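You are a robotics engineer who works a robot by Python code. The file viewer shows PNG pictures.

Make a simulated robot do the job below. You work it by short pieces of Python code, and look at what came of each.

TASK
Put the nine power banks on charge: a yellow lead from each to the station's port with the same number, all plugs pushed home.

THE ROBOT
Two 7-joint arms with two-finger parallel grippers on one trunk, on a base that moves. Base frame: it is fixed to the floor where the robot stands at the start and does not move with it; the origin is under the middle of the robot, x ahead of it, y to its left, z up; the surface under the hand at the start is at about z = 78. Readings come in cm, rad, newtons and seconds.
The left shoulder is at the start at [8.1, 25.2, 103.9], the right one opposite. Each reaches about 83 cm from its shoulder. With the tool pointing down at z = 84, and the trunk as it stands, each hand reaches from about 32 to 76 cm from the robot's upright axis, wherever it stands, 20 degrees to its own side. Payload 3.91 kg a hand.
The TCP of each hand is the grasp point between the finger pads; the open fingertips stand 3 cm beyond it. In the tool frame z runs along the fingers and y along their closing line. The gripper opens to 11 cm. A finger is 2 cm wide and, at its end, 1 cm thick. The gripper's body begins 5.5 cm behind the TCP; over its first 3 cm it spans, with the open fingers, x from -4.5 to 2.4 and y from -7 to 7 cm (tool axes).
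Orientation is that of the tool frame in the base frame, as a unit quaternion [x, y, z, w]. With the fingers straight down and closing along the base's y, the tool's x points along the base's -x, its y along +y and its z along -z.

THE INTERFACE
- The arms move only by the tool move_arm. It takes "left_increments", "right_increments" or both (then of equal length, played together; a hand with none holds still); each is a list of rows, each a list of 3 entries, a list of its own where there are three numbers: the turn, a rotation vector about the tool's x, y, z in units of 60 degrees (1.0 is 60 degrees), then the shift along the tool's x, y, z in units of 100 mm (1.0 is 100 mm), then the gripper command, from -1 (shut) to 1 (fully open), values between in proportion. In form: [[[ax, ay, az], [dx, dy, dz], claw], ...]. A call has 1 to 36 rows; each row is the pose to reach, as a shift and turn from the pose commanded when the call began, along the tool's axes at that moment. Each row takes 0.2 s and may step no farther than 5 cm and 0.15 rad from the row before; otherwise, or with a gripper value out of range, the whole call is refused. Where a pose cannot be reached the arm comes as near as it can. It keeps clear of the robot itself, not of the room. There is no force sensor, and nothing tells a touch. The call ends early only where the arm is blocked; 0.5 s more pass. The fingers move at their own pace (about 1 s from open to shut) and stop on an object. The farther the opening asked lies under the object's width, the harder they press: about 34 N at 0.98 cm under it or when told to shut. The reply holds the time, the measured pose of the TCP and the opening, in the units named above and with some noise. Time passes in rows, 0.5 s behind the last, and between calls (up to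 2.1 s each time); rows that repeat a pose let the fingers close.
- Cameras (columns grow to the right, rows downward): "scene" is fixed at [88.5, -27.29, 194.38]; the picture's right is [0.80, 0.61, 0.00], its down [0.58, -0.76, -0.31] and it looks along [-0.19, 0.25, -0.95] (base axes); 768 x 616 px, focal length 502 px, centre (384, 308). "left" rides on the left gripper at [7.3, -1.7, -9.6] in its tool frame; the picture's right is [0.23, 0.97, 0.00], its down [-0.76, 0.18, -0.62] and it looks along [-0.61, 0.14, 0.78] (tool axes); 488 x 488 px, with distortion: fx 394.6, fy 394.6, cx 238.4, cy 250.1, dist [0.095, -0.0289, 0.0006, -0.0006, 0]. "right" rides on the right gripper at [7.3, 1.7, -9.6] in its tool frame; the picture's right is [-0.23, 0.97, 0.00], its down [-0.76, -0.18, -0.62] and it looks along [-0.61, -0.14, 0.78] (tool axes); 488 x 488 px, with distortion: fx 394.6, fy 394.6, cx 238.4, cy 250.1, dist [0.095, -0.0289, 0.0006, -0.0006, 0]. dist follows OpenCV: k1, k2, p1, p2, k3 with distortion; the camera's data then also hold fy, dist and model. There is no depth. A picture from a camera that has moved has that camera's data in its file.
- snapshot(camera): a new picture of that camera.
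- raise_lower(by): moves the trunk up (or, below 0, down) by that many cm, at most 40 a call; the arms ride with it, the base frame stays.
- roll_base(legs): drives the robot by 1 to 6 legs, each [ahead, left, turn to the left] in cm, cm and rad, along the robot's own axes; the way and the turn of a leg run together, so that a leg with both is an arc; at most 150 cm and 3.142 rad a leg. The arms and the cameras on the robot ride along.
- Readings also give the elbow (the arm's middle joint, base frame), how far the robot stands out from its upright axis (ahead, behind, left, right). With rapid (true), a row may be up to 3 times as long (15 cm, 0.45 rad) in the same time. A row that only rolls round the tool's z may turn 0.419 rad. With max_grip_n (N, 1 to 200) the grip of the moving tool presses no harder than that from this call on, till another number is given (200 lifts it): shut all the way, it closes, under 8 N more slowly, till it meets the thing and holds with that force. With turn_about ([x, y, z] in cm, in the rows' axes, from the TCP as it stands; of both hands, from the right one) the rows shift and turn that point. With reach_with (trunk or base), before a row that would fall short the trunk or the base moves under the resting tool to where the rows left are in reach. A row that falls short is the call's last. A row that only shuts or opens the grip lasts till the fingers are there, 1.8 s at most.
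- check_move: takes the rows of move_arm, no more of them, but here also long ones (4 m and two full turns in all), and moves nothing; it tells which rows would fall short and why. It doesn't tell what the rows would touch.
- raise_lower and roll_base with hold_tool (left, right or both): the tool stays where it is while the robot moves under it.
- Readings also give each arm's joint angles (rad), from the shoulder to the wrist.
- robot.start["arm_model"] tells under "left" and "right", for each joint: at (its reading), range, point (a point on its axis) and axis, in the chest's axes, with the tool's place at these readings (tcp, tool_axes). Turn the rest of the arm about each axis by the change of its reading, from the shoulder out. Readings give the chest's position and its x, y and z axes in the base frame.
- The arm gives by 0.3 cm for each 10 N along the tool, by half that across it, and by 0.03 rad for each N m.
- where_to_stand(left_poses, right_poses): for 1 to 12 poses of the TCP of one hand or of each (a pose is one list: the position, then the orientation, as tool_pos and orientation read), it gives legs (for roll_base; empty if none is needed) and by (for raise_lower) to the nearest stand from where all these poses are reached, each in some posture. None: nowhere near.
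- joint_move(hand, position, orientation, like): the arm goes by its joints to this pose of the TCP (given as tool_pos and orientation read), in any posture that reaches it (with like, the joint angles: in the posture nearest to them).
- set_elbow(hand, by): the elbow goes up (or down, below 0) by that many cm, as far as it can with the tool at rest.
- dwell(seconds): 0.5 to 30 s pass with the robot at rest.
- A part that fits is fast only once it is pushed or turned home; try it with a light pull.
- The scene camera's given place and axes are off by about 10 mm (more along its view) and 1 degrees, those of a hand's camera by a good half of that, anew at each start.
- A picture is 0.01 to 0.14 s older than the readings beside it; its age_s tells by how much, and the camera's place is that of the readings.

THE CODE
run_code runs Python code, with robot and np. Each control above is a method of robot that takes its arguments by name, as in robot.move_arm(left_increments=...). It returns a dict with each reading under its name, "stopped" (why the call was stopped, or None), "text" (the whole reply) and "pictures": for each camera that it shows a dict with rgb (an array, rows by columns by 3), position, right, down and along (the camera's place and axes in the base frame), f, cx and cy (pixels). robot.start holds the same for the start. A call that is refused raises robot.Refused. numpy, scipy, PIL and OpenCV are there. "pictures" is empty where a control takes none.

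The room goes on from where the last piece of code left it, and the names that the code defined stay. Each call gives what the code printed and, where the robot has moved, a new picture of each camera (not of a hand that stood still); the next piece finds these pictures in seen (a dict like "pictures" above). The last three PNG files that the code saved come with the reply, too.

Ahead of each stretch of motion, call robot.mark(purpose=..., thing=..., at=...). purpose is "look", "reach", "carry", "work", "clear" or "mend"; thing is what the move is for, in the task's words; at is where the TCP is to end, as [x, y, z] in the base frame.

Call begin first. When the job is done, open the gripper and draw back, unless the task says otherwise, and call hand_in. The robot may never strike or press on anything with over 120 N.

Request:
begin()

```text
The code runs in /workdir/runs/start0.
time_s: 0.0
left_tool_pos: [37.61, 21.56, 110.17]
left_orientation: [-0.001, 1.0, 0.0, 0.0]
left_width: 11.03
left_joint angles: [2.557, 0.822, -1.192, 2.028, 2.162, -2.011, 1.398]
left_elbow: [30.59, 47.78, 114.68]
right_tool_pos: [41.97, -10.05, 117.96]
right_orientation: [0.001, 1.0, 0.0, 0.0]
right_width: 11.0
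right_joint angles: [2.761, 0.417, -1.332, 1.559, -0.965, 2.011, -1.791]
right_elbow: [33.86, -35.91, 122.44]
trunk travel left (down, up): [-30.0, 21.4]
robot x, y, heading: [0.12, 0.34, -0.001]
stands out: [46.5, 31.6, 55.0, 43.2]
chest position: [6.34, 0.03, 104.94]
chest axes: [[0.8328, 0.0, -0.5536], [0.0, 1.0, 0.0], [0.5536, 0.0, 0.8328]]
at 0 s; pictures: scene, right, left
```

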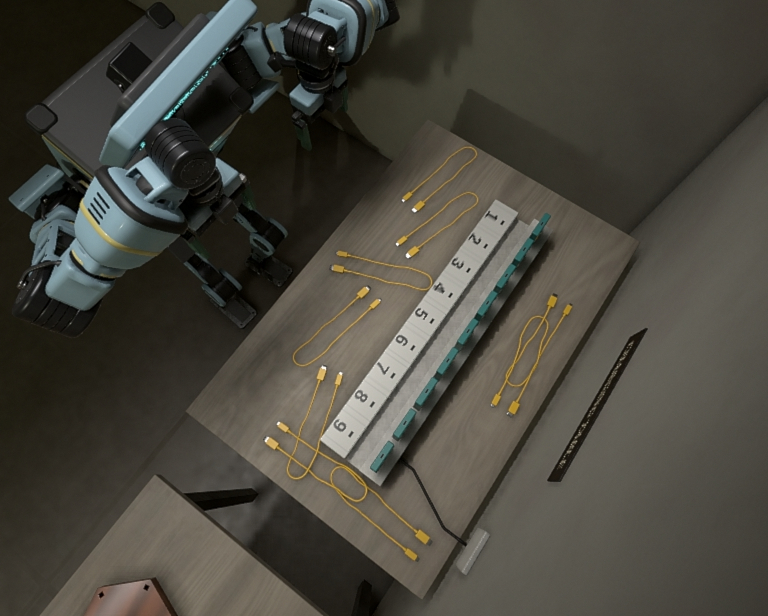

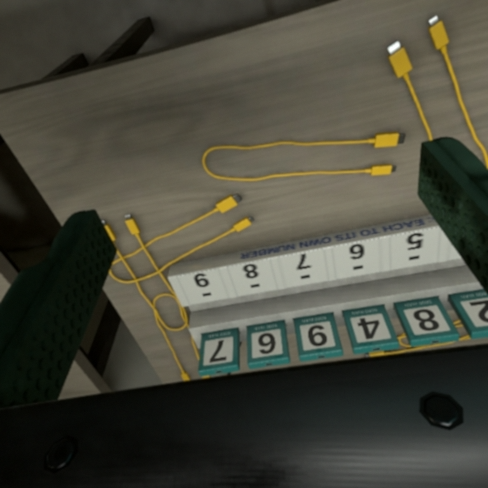

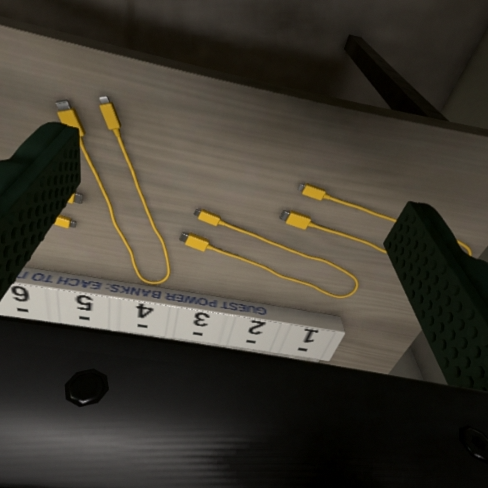

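```python
import numpy as np, cv2, time, json, os
from PIL import Image
S=robot.start
print(S.keys())
for k,v in S.items():
    if k not in('pictures',): print(k, v)
for c,p in S['pictures'].items():
    print(c,{k:v for k,v in p.items() if k!='rgb'})
def save(name,img,box=None,s=1):
    a=img
    if box: a=a[box[1]:box[3],box[0]:box[2]]
    im=Image.fromarray(np.ascontiguousarray(a).astype(np.uint8))
    im=im.resize((int(im.width*s),int(im.height*s)),Image.BICUBIC)
    im.save(name)
save('a.png',S['pictures']['scene']['rgb'],(370,120,640,380),4)
save('b.png',S['pictures']['scene']['rgb'],(230,330,500,600),4)
save('c.png',S['pictures']['right']['rgb'],None,2.2)
print(os.getcwd(), os.listdir('.'))
```

```text
dict_keys(['stopped', 'text', 'time_s', 'left_tool_pos', 'left_orientation', 'left_width', 'left_joint angles', 'left_elbow', 'right_tool_pos', 'right_orientation', 'right_width', 'right_joint angles', 'right_elbow', 'trunk travel left (down, up)', 'robot x, y, heading', 'stands out', 'chest position', 'chest axes', 'pictures', 'arm_model'])
stopped None
text time_s: 0.0
left_tool_pos: [37.61, 21.56, 110.17]
left_orientation: [-0.001, 1.0, 0.0, 0.0]
left_width: 11.03
left_joint angles: [2.557, 0.822, -1.192, 2.028, 2.162, -2.011, 1.398]
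left_elbow: [30.59, 47.78, 114.68]
right_tool_pos: [41.97, -10.05, 117.96]
right_orientation: [0.001, 1.0, 0.0, 0.0]
right_width: 11.0
right_joint angles: [2.761, 0.417, -1.332, 1.559, -0.965, 2.011, -1.791]
right_elbow: [33.86, -35.91, 122.44]
trunk travel left (down, up): [-30.0, 21.4]
robot x, y, heading: [0.12, 0.34, -0.001]
stands out: [46.5, 31.6, 55.0, 43.2]
chest position: [6.34, 0.03, 104.94]
chest axes: [[0.8328, 0.0, -0.5536], [0.0, 1.0, 0.0], [0.5536, 0.0, 0.8328]]
time_s 0.0
left_tool_pos [37.61, 21.56, 110.17]
left_orientation [-0.001, 1.0, 0.0, 0.0]
left_width 11.03
left_joint angles [2.557, 0.822, -1.192, 2.028, 2.162, -2.011, 1.398]
left_elbow [30.59, 47.78, 114.68]
right_tool_pos [41.97, -10.05, 117.96]
right_orientation [0.001, 1.0, 0.0, 0.0]
right_width 11.0
right_joint angles [2.761, 0.417, -1.332, 1.559, -0.965, 2.011, -1.791]
right_elbow [33.86, -35.91, 122.44]
trunk travel left (down, up) [-30.0, 21.4]
robot x, y, heading [0.12, 0.34, -0.001]
stands out [46.5, 31.6, 55.0, 43.2]
chest position [6.34, 0.03, 104.94]
chest axes [[0.8328, 0.0, -0.5536], [0.0, 1.0, 0.0], [0.5536, 0.0, 0.8328]]
arm_model {'left': {'at': [2.55691, 0.82257, -1.19276, 2.02877, 2.16264, -2.0101, 1.39749], 'range': [[-1.15192, 2.96706], [-0.40143, 2.56563], [-2.56563, 2.56563], [0.03491, 2.51327], [-2.86234, 2.86234], [-2.00713, 2.00713], [-3.00197, 3.00197]], 'point': [[2.0, 18.2, 0.0], [2.0, 25.2, 0.0], [5.75, 32.52, 5.66], [14.7, 47.69, 21.2], [14.77, 40.07, 28.08], [12.58, 21.45, 37.3], [15.62, 21.45, 32.72]], 'axis': [[0.0, -1.0, 0.0], [-0.8339, 0.0, 0.5519], [-0.3755, -0.7329, -0.5673], [0.9243, -0.2511, -0.2873], [0.105, 0.8912, -0.4414], [-0.8202, -0.1734, -0.5452], [-0.5536, 0.0004, 0.8328]], 'slides': [False, False, False, False, False, False, False], 'tcp': [23.1,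 21.44, 21.48], 'tool_axes': [[-0.8328, -0.0009, -0.5536], [-0.0005, 1.0, -0.0009], [0.5536, -0.0004, -0.8328]]}, 'right': {'at': [2.76163, 0.41626, -1.33134, 1.55806, -0.96587, 2.00992, -1.79001], 'range': [[-1.15192, 2.96706], [-0.40143, 2.56563], [-2.56563, 2.56563], [0.03491, 2.51327], [-2.86234, 2.86234], [-2.00713, 2.00713], [-3.00197, 3.00197]], 'point': [[2.0, -18.2, 0.0], [2.0, -25.2, 0.0], [5.39, -29.24, 8.48], [13.07, -35.99, 29.63], [13.39, -28.56, 36.71], [11.93, -10.11, 46.4], [14.97, -10.11, 41.81]], 'axis': [[0.0, -1.0, 0.0], [0.9287, 0.0, -0.3709], [0.3392, -0.4044, 0.8494], [-0.9377, -0.217, 0.2712], [-0.0703, 0.8833, 0.4636], [-0.8131, 0.2185, -0.5395], [0.5529, 0.0, -0.8333]], 'slides': [False, False, False, False, False, False, False], 'tcp': [22.43, -10.11, 30.57], 'tool_axes': [[-0.8333, 0.0011, -0.5529], [0.0009, 1.0, 0.0006], [0.5529, 0.0, -0.8333]]}}
scene {'position': array([ 88.5 , -27.29, 194.38]), 'right': array([0.7956, 0.6058, 0.    ]), 'down': array([ 0.5763, -0.7569, -0.3082]), 'along': array([-0.1867,  0.2452, -0.9513]), 'f': 502.5, 'cx': 384.0, 'cy': 308.0, 'age_s': 0.104}
right {'position': array([ 34.66,  -8.32, 127.66]), 'right': array([ 0.2295,  0.9733, -0.0018]), 'down': array([ 0.7616, -0.1784,  0.623 ]), 'along': array([ 0.606 , -0.1443, -0.7823]), 'f': 394.6, 'cx': 238.4, 'cy': 250.1, 'fy': 394.6, 'dist': array([ 0.095 , -0.0289,  0.0006, -0.0006,  0.    ]), 'model': 'radial', 'age_s': 0.095}
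left {'position': array([ 30.23,  19.61, 119.68]), 'right': array([-0.2275,  0.9737, -0.0023]), 'down': array([0.7616, 0.1794, 0.6228]), 'along': array([ 0.6068,  0.1399, -0.7824]), 'f': 394.6, 'cx': 238.4, 'cy': 250.1, 'fy': 394.6, 'dist': array([ 0.095 , -0.0289,  0.0006, -0.0006,  0.    ]), 'model': 'radial', 'age_s': 0.079}
/workdir/runs/start0 ['now.json', '.link', '.new', 'a.png', '.mark', 'c.png', '.shown', 'printed.txt', 'pics', 'b.png']
at 0 s; pictures: a.png, b.png, c.png
```

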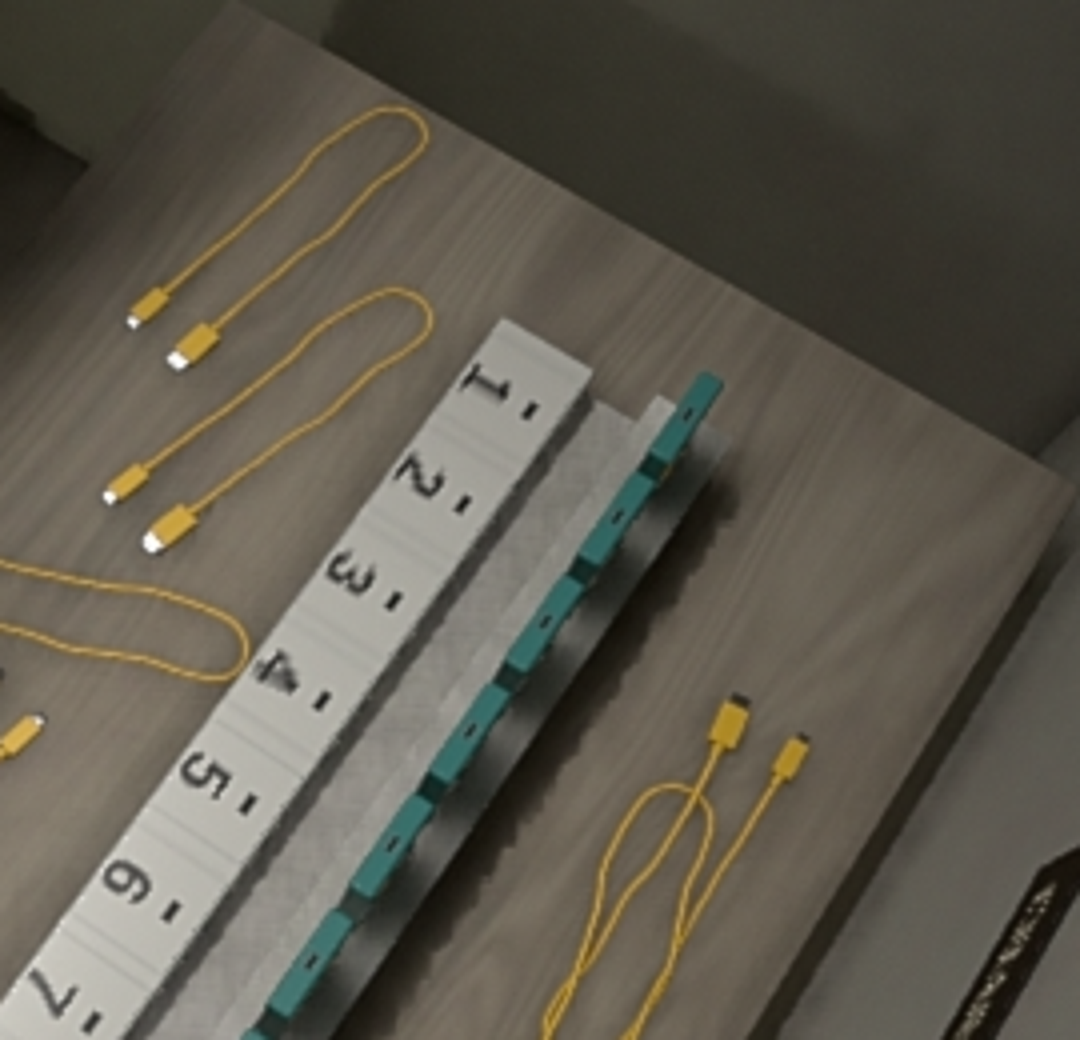

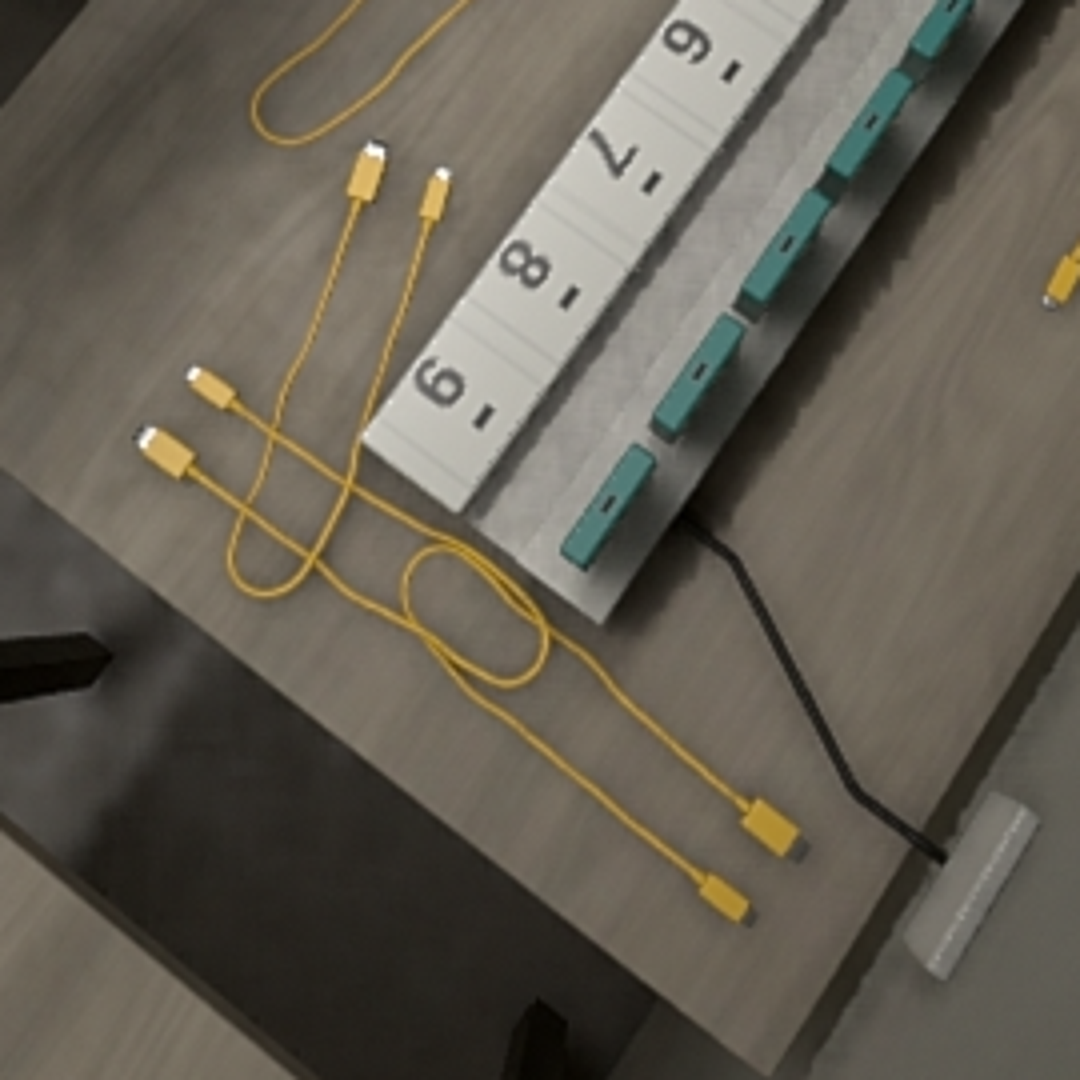

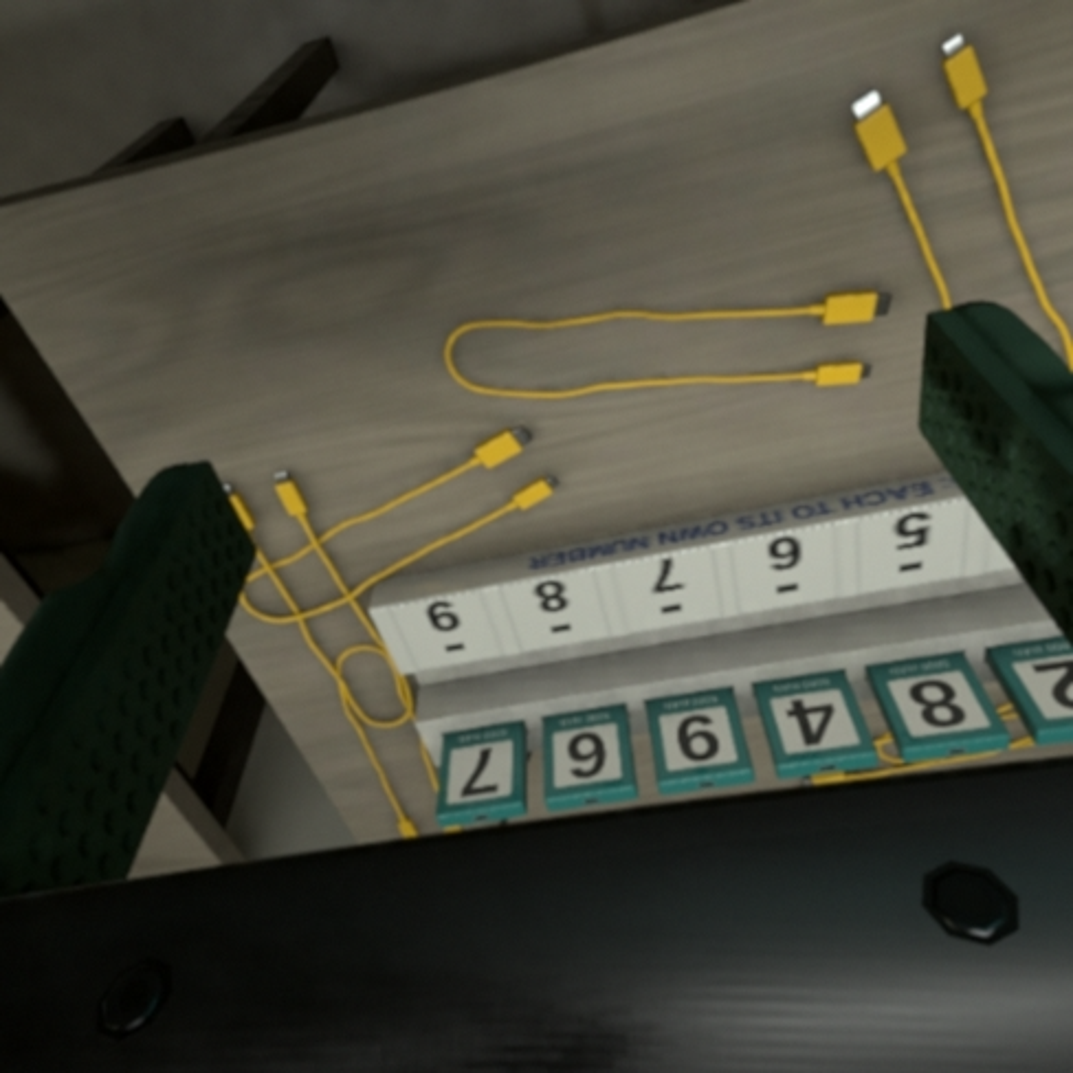

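```python
from scipy.spatial.transform import Rotation as Rot
def camR(p): return np.array([p['right'],p['down'],p['along']]).T
def proj(p,P):
    P=np.atleast_2d(np.asarray(P,float))
    q=(P-p['position'])@camR(p)
    x=q[:,0]/q[:,2]; y=q[:,1]/q[:,2]
    if 'dist' in p:
        k1,k2,p1,p2,k3=p['dist']; r2=x*x+y*y; f=1+k1*r2+k2*r2*r2
        x,y=x*f+2*p1*x*y+p2*(r2+2*x*x), y*f+p1*(r2+2*y*y)+2*p2*x*y
    return np.c_[p['cx']+p['f']*x,p['cy']+p['f']*y]
def ray(p,uv):
    uv=np.atleast_2d(np.asarray(uv,float))
    if 'dist' in p:
        K=np.array([[p['f'],0,p['cx']],[0,p['f'],p['cy']],[0,0,1]])
        n=cv2.undistortPoints(uv.reshape(-1,1,2),K,np.array(p['dist'])).reshape(-1,2)
    else: n=(uv-[p['cx'],p['cy']])/p['f']
    d=np.c_[n,np.ones(len(n))]@camR(p).T
    return d/np.linalg.norm(d,axis=1,keepdims=True)
def onz(p,uv,z):
    d=ray(p,uv); t=(z-p['position'][2])/d[:,2]
    return p['position']+d*t[:,None]
def topview(p,z,x0,x1,y0,y1,s,grid=5,img=None):
    # up = +x, left = +y
    xs=np.arange(x1,x0,-1/s); ys=np.arange(y1,y0,-1/s)
    X,Y=np.meshgrid(xs,ys,indexing='ij')
    uv=proj(p,np.c_[X.ravel(),Y.ravel(),np.full(X.size,z)]).reshape(X.shape+(2,)).astype(np.float32)
    im=cv2.remap(p['rgb'] if img is None else img,uv[...,0],uv[...,1],cv2.INTER_CUBIC)
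    im=np.ascontiguousarray(im)
    if grid:
        for x in np.arange(np.ceil(x0/grid)*grid,x1,grid):
            r=int(round((x1-x)*s)); cv2.line(im,(0,r),(12,r),(255,255,255),1); cv2.putText(im,'%g'%x,(14,r+4),0,0.4,(0,255,255),1)
            for y in np.arange(np.ceil(y0/grid)*grid,y1,grid):
                c=int(round((y1-y)*s)); cv2.circle(im,(c,r),1,(255,0,0),-1)
        for y in np.arange(np.ceil(y0/grid)*grid,y1,grid):
            c=int(round((y1-y)*s)); cv2.putText(im,'%g'%y,(c-10,12),0,0.4,(0,255,255),1)
    return im
P0=S['pictures']
save('a.png',topview(P0['scene'],78.3,30,105,-55,50,12))
save('b.png',topview(P0['right'],78.3,30,105,-55,50,12))
save('c.png',topview(P0['left'],78.3,30,105,-55,50,12))
```

```text
at 0 s; pictures: a.png, b.png, c.png
```

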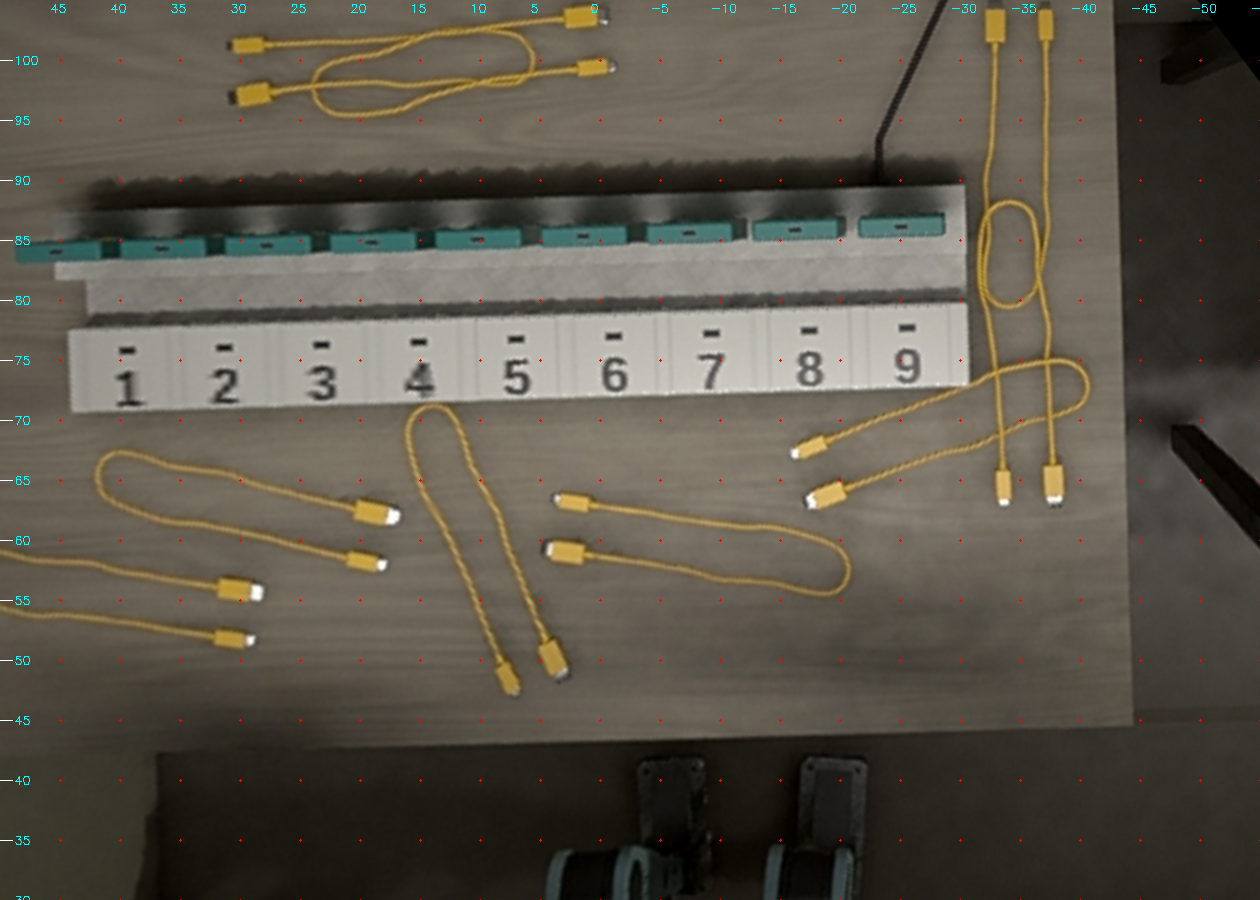

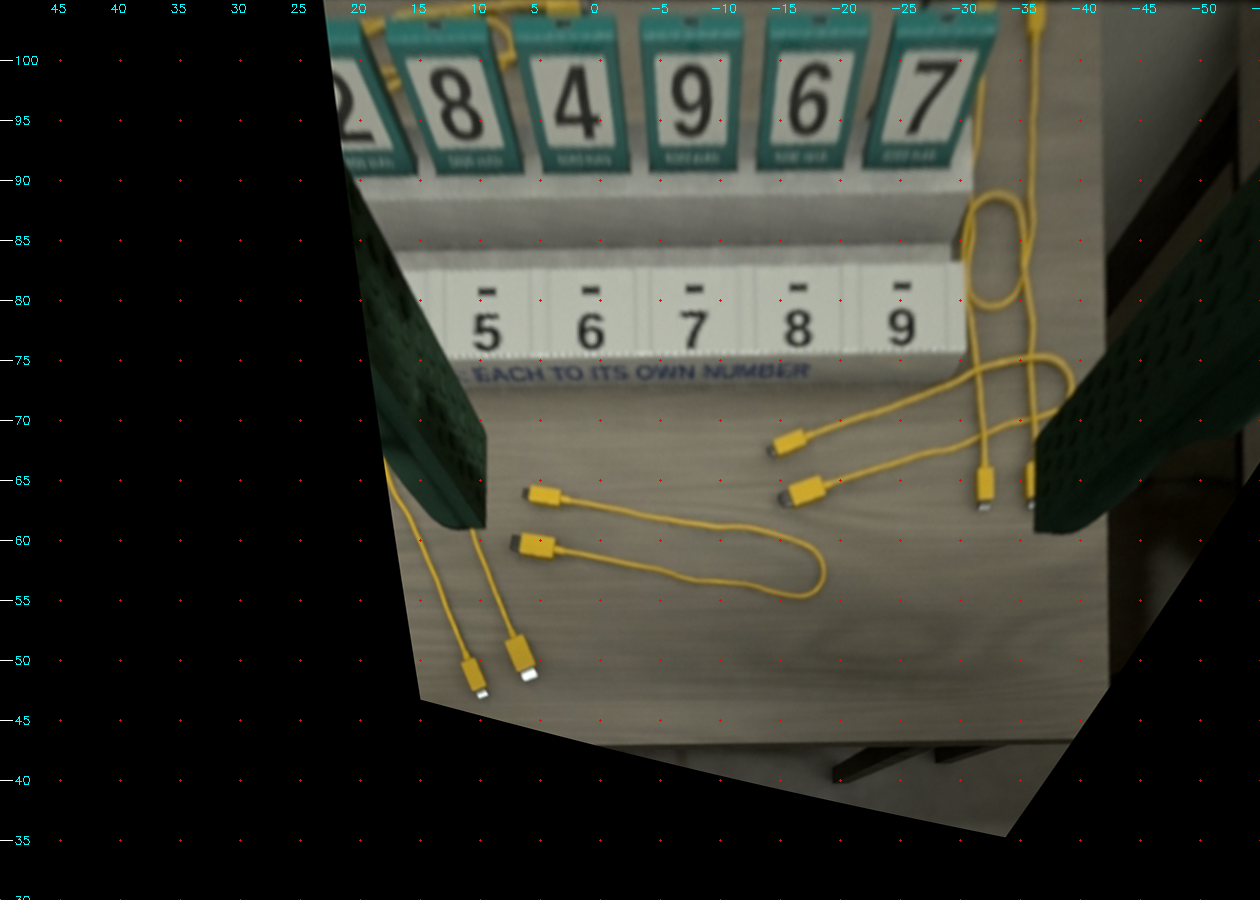

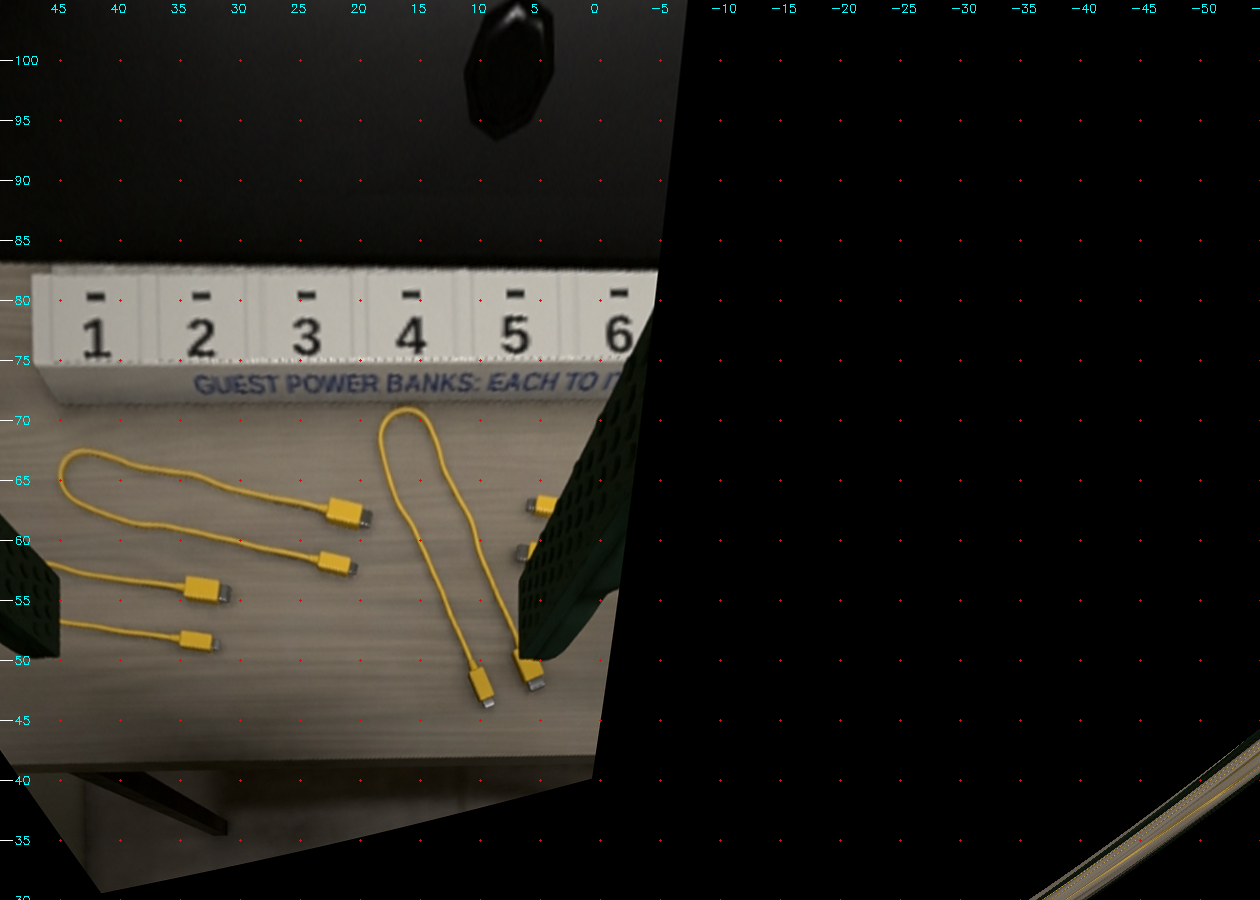

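```python
ims=[robot.snapshot(camera='scene') for i in range(8)]
print(ims[0].keys(), ims[0]['time_s'], ims[-1]['time_s'])
avg=np.mean([i['pictures']['scene']['rgb'].astype(float) for i in ims],0)
SC0=dict(P0['scene']); SC0['rgb']=avg.astype(np.uint8)
g=(255*(avg/255)**0.55).astype(np.uint8)
save('a.png',topview(SC0,78.3,-20,125,-80,85,7,10,img=g))
save('b.png',g,(0,0,420,400),3)
save('c.png',g,(0,0,768,616),1.7)
def toolR(az,tilt):
    # plug direction azimuth az (rad), tool leaning 'tilt' from vertical toward it, camera on top
    d=np.array([np.cos(az),np.sin(az),0]); up=np.array([0,0,1.])
    z=np.sin(tilt)*d-np.cos(tilt)*up; x=np.cos(tilt)*d+np.sin(tilt)*up
    return np.c_[x,np.cross(z,x),z]
def insR(phi,yaw=0):
    z=np.array([np.sin(phi),0,-np.cos(phi)]); x=np.array([-np.cos(phi),0,-np.sin(phi)])
    return Rot.from_euler('z',yaw).as_matrix()@np.c_[x,np.cross(z,x),z]
def pose(p,R): return [float(v) for v in p]+[float(v) for v in Rot.from_matrix(R).as_quat()]
D=np.radians
for nm,p,az in [('L8A',(97,30,81),90),('L8C',(101,30,81),90),('L9A',(103.5,3,81),-90),('L9C',(99.5,2,81),-90),('L7A',(101,-31.5,81),0),('L3A',(52,6,81),200),('L6A',(66,-36,81),180)]:
    for h in('left','right'):
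        try:
            r=robot.where_to_stand(**{h+'_poses':[pose(p,toolR(D(az),D(45)))]})
            print(nm,h,r['text'] if r else r)
        except Exception as e: print(nm,h,'ERR',e)
```

```text
Traceback (most recent call last):
  File "code3", line 3, in <module>
    print(ims[0].keys(), ims[0]['time_s'], ims[-1]['time_s'])
                         ~~~~~~^^^^^^^^^^
KeyError: 'time_s'
at 0 s; pictures: none, as the robot has not moved
```

```python
print({k:(v if k!='pictures' else list(v)) for k,v in ims[0].items()})
avg=np.mean([i['pictures']['scene']['rgb'].astype(float) for i in ims],0)
SC0=dict(P0['scene']); SC0['rgb']=avg.astype(np.uint8)
g=(255*(avg/255)**0.55).astype(np.uint8)
save('a.png',topview(SC0,78.3,-20,125,-80,85,7,10,img=g))
save('b.png',g,(0,0,420,400),3)
save('c.png',g,(0,0,768,616),1.7)
def toolR(az,tilt):
    d=np.array([np.cos(az),np.sin(az),0]); up=np.array([0,0,1.])
    z=np.sin(tilt)*d-np.cos(tilt)*up; x=np.cos(tilt)*d+np.sin(tilt)*up
    return np.c_[x,np.cross(z,x),z]
def insR(phi,yaw=0):
    z=np.array([np.sin(phi),0,-np.cos(phi)]); x=np.array([-np.cos(phi),0,-np.sin(phi)])
    return Rot.from_euler('z',yaw).as_matrix()@np.c_[x,np.cross(z,x),z]
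def pose(p,R): return [float(v) for v in p]+[float(v) for v in Rot.from_matrix(R).as_quat()]
D=np.radians
for nm,p,az in [('L8A',(97,30,81),90),('L8C',(101,30,81),90),('L9A',(103.5,3,81),-90),('L9C',(99.5,2,81),-90),('L7A',(101,-31.5,81),0),('L3A',(52,6,81),200),('L6A',(66,-36,81),180)]:
    for h in('left','right'):
        try:
            r=robot.where_to_stand(**{h+'_poses':[pose(p,toolR(D(az),D(45)))]})
            print(nm,h,r)
        except Exception as e: print(nm,h,'ERR',e)
```

```text
{'stopped': None, 'text': 'taken', 'taken': '', 'pictures': ['scene']}
L8A left {'stopped': None, 'text': 'legs: [[37.5, -7.5, 0.0]]\nby: 0.0', 'legs': [[37.5, -7.5, 0.0]], 'by': 0.0, 'pictures': {}}
L8A right {'stopped': None, 'text': 'legs: [[30.0, 22.5, 0.0], [0.0, 0.0, 0.524]]\nby: 0.0', 'legs': [[30.0, 22.5, 0.0], [0.0, 0.0, 0.524]], 'by': 0.0, 'pictures': {}}
L8C left {'stopped': None, 'text': 'legs: [[30.0, 0.0, 0.0], [0.0, 0.0, -0.524]]\nby: 0.0', 'legs': [[30.0, 0.0, 0.0], [0.0, 0.0, -0.524]], 'by': 0.0, 'pictures': {}}
L8C right {'stopped': None, 'text': 'legs: [[37.5, 22.5, 0.0], [0.0, 0.0, 0.524]]\nby: 10.0', 'legs': [[37.5, 22.5, 0.0], [0.0, 0.0, 0.524]], 'by': 10.0, 'pictures': {}}
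L9A left {'stopped': None, 'text': 'legs: [[37.5, 0.0, 0.0], [0.0, 0.0, -0.524]]\nby: 10.0', 'legs': [[37.5, 0.0, 0.0], [0.0, 0.0, -0.524]], 'by': 10.0, 'pictures': {}}
L9A right {'stopped': None, 'text': 'legs: [[37.5, 22.5, 0.0], [0.0, 0.0, 0.524]]\nby: 10.0', 'legs': [[37.5, 22.5, 0.0], [0.0, 0.0, 0.524]], 'by': 10.0, 'pictures': {}}
L9C left {'stopped': None, 'text': 'legs: [[30.0, 0.0, 0.0], [0.0, 0.0, -0.524]]\nby: 0.0', 'legs': [[30.0, 0.0, 0.0], [0.0, 0.0, -0.524]], 'by': 0.0, 'pictures': {}}
L9C right {'stopped': None, 'text': 'legs: [[30.0, 22.5, 0.0], [0.0, 0.0, 0.524]]\nby: 0.0', 'legs': [[30.0, 22.5, 0.0], [0.0, 0.0, 0.524]], 'by': 0.0, 'pictures': {}}
L7A left {'stopped': None, 'text': 'legs: [[22.5, -7.5, 0.0], [0.0, 0.0, -1.047]]\nby: 0.0', 'legs': [[22.5, -7.5, 0.0], [0.0, 0.0, -1.047]], 'by': 0.0, 'pictures': {}}
L7A right {'stopped': None, 'text': 'legs: [[30.0, 0.0, 0.0]]\nby: 0.0', 'legs': [[30.0, 0.0, 0.0]], 'by': 0.0, 'pictures': {}}
L3A left {'stopped': None, 'text': 'legs: [[7.5, -7.5, 0.0]]\nby: 0.0', 'legs': [[7.5, -7.5, 0.0]], 'by': 0.0, 'pictures': {}}
L3A right {'stopped': None, 'text': 'legs: [[15.0, 7.5, 0.0]]\nby: 0.0', 'legs': [[15.0, 7.5, 0.0]], 'by': 0.0, 'pictures': {}}
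L6A left {'stopped': None, 'text': 'legs: [[15.0, -30.0, 0.0], [0.0, 0.0, -0.524]]\nby: 0.0', 'legs': [[15.0, -30.0, 0.0], [0.0, 0.0, -0.524]], 'by': 0.0, 'pictures': {}}
L6A right {'stopped': None, 'text': 'legs: [[22.5, 0.0, 0.0]]\nby: 0.0', 'legs': [[22.5, 0.0, 0.0]], 'by': 0.0, 'pictures': {}}
at 0 s; pictures: scene, a.png, b.png, c.png
```

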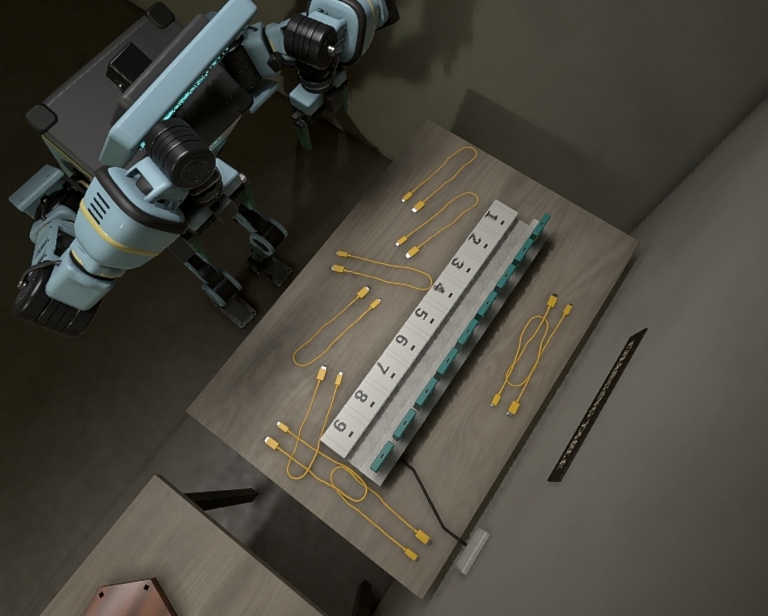

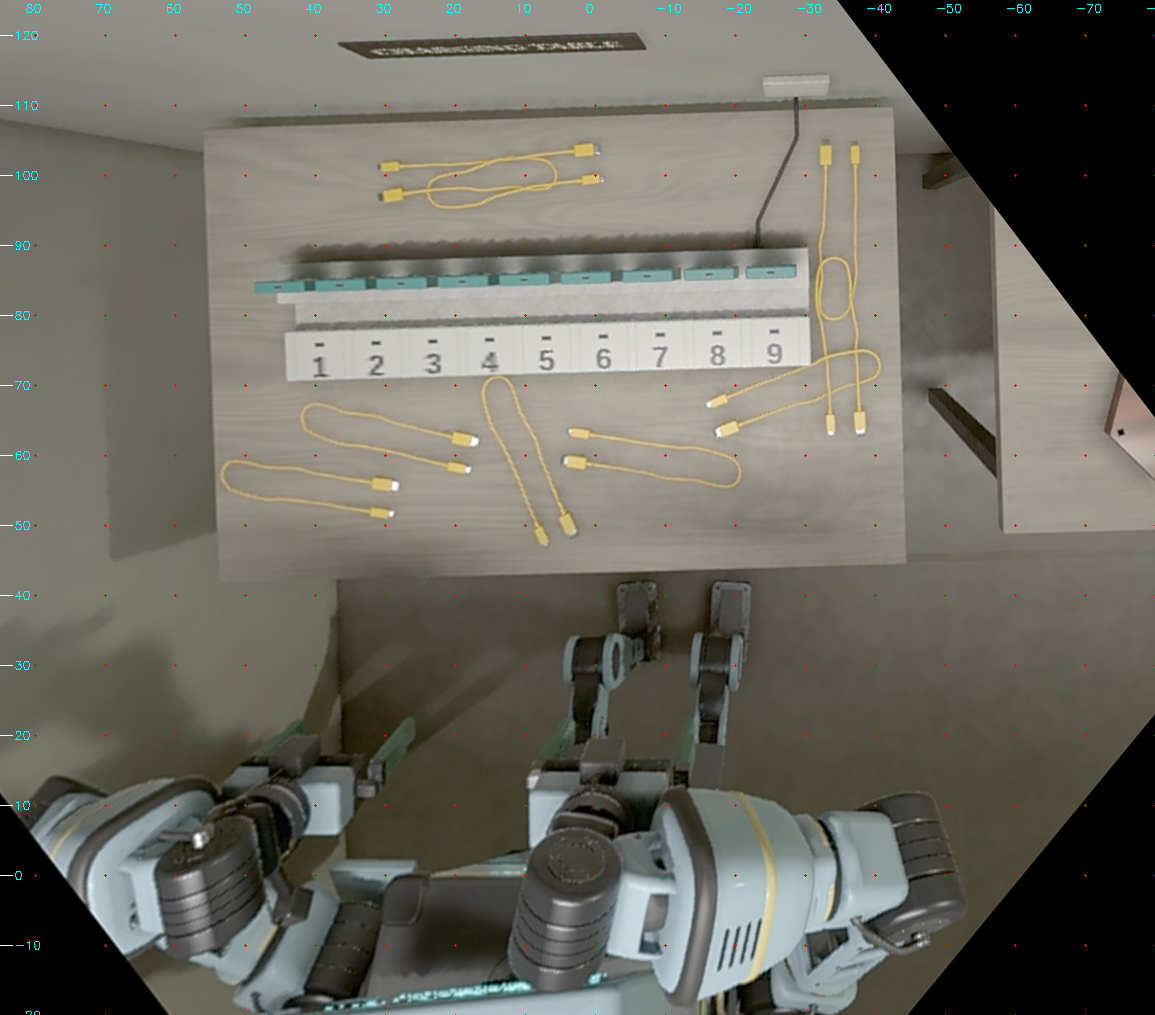

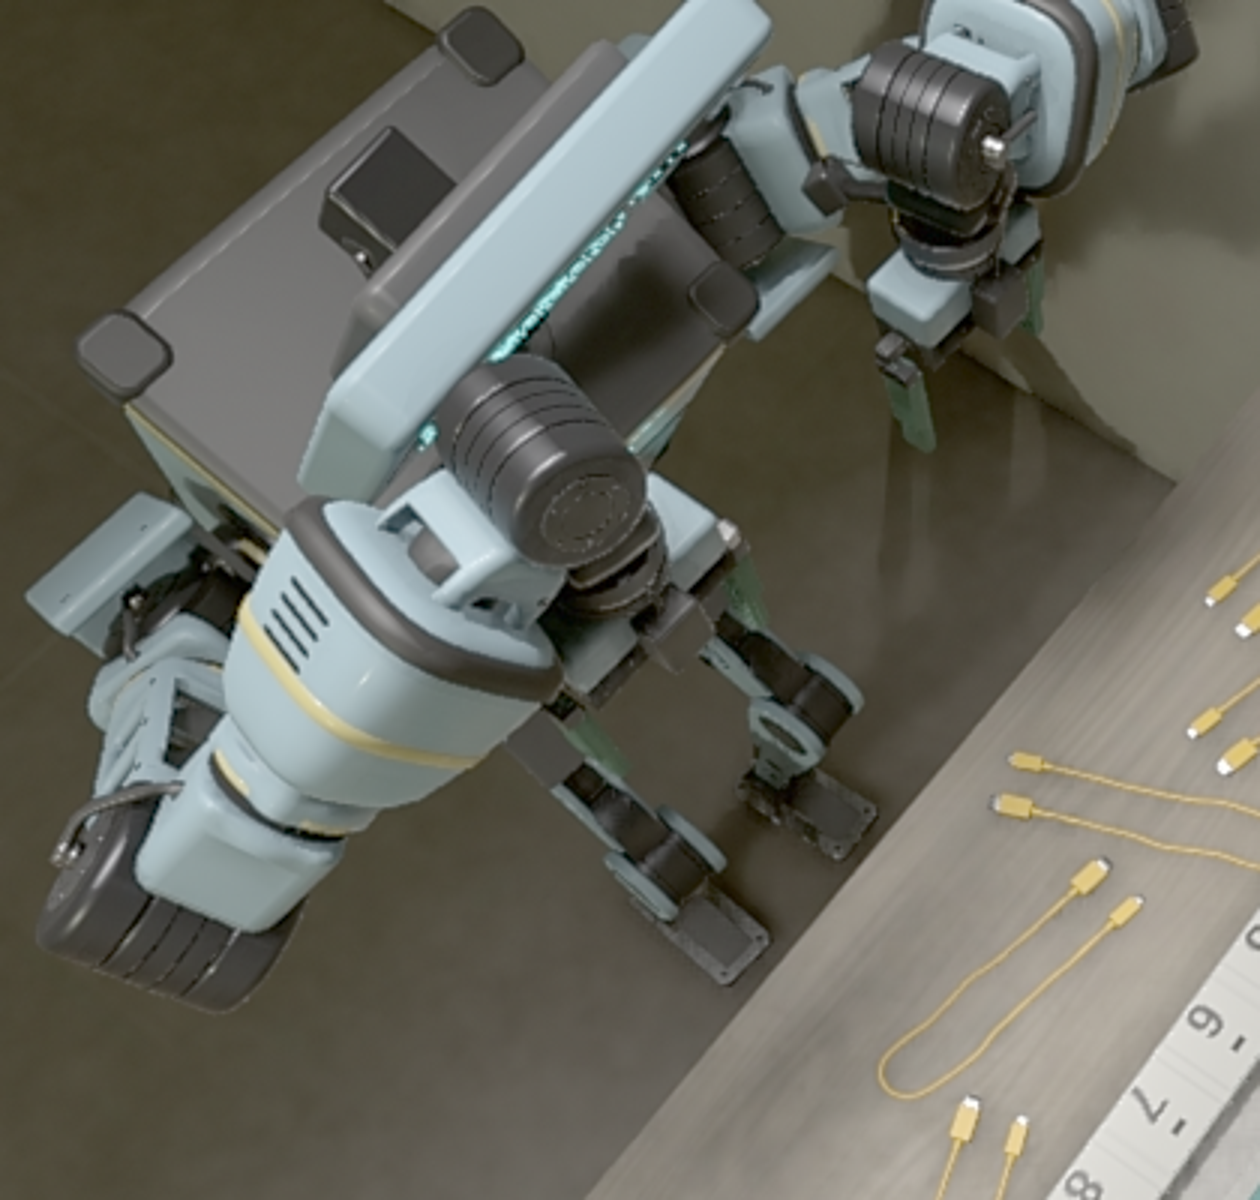

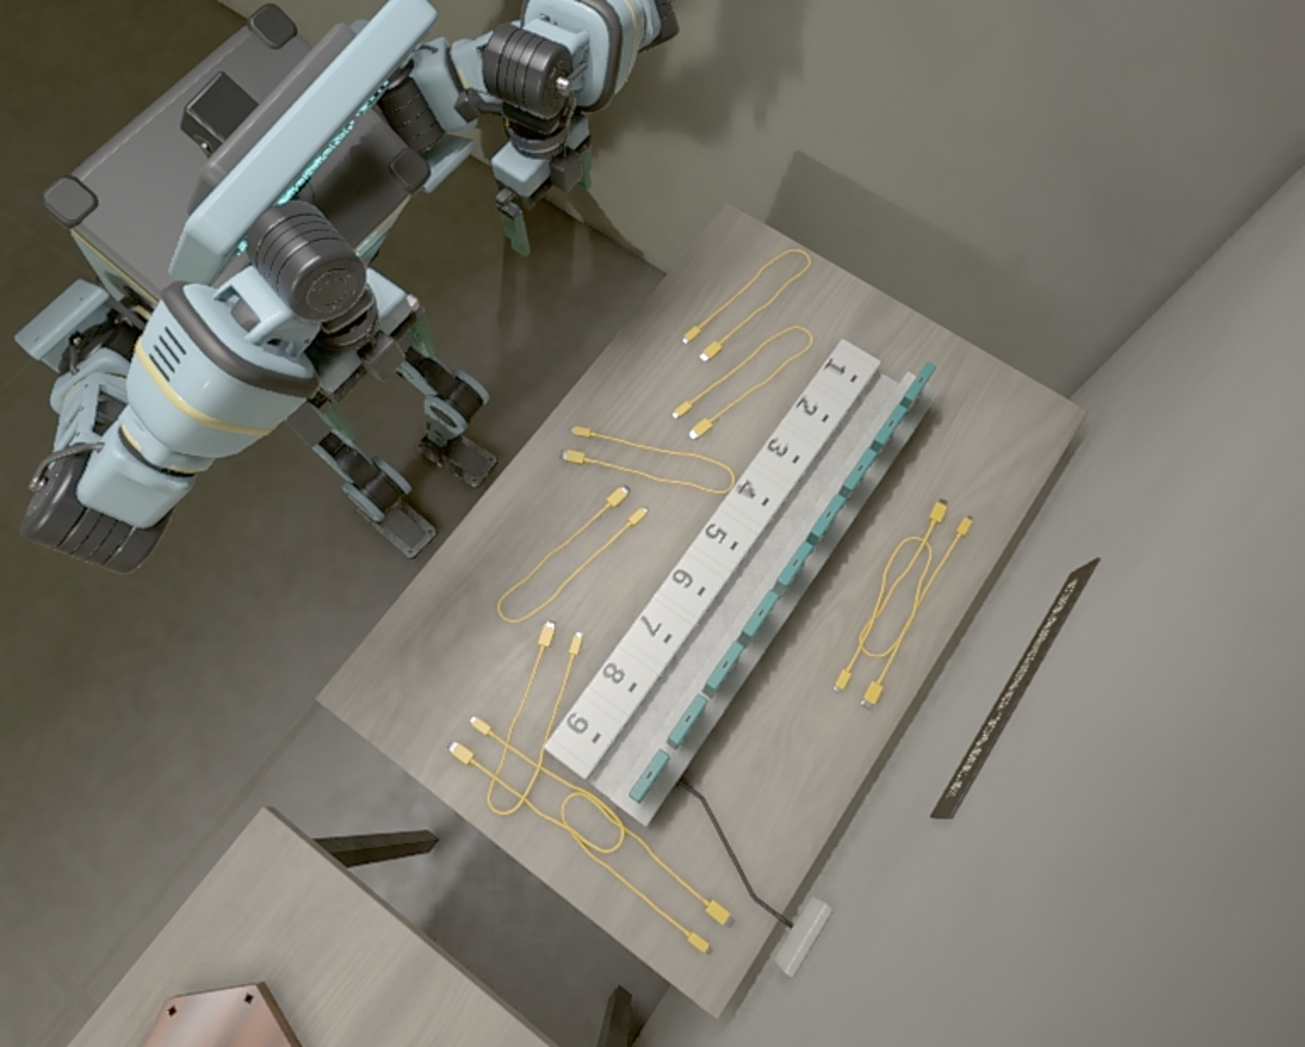

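```python
t=time.time()
L=[robot.snapshot(camera='left')['pictures']['left'] for i in range(12)]
print('t',time.time()-t)
Rr=[robot.snapshot(camera='right')['pictures']['right'] for i in range(12)]
for Q in (L,Rr):
    pos=np.array([q['position'] for q in Q]); print(pos.mean(0),pos.std(0))
    rv=np.array([Rot.from_matrix(camR(Q[0]).T@camR(q)).as_rotvec() for q in Q]); print(rv.std(0))
    a=np.array([q['rgb'].astype(float) for q in Q]); print(a.std(0).mean(), a.mean((1,2,3)))
print({k:v for k,v in L[0].items() if k!='rgb'})
def avgpic(Q):
    p=dict(Q[0]); p['rgb']=np.mean([q['rgb'].astype(np.float32) for q in Q],0)
    p['position']=np.mean([q['position'] for q in Q],0)
    Rm=Rot.from_matrix(np.array([camR(q) for q in Q])).mean().as_matrix()
    p['right'],p['down'],p['along']=Rm.T
    return p
L0=avgpic(L); R0=avgpic(Rr)
save('a.png',L0['rgb'],(160,160,360,360),6)
save('b.png',R0['rgb'],(290,0,470,200),6)
save('c.png',R0['rgb'],(170,220,470,400),4)
print([m for m in dir(robot) if not m.startswith('_')])
```

```text
t 6.781307697296143
[ 30.23  19.61 119.68] [3.55271368e-15 3.55271368e-15 4.26325641e-14]
[1.23259516e-32 0.00000000e+00 3.08148791e-33]
2.8391262375485797 [57.70295423 59.66290984 62.84329649 57.56868813 53.89300311 62.06015828
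 62.38813491 62.90977308 61.96518353 61.27662255 59.53261612 57.54873522]
[ 34.66  -8.32 127.66] [7.10542736e-15 1.77635684e-15 1.42108547e-14]
[2.46519033e-32 6.16297582e-33 2.46519033e-32]
3.6838999698587696 [69.23483411 63.98579851 69.37198222 74.19672831 66.01776236 70.43938121
 70.56911644 72.38780178 66.13262984 71.80530827 70.43619267 77.67612873]
{'position': array([ 30.23,  19.61, 119.68]), 'right': array([-0.2275,  0.9737, -0.0023]), 'down': array([0.7616, 0.1794, 0.6228]), 'along': array([ 0.6068,  0.1399, -0.7824]), 'f': 394.6, 'cx': 238.4, 'cy': 250.1, 'fy': 394.6, 'dist': array([ 0.095 , -0.0289,  0.0006, -0.0006,  0.    ]), 'model': 'radial', 'age_s': 0.079}
['Refused', 'start']
at 0 s; pictures: a.png, b.png, c.png
```

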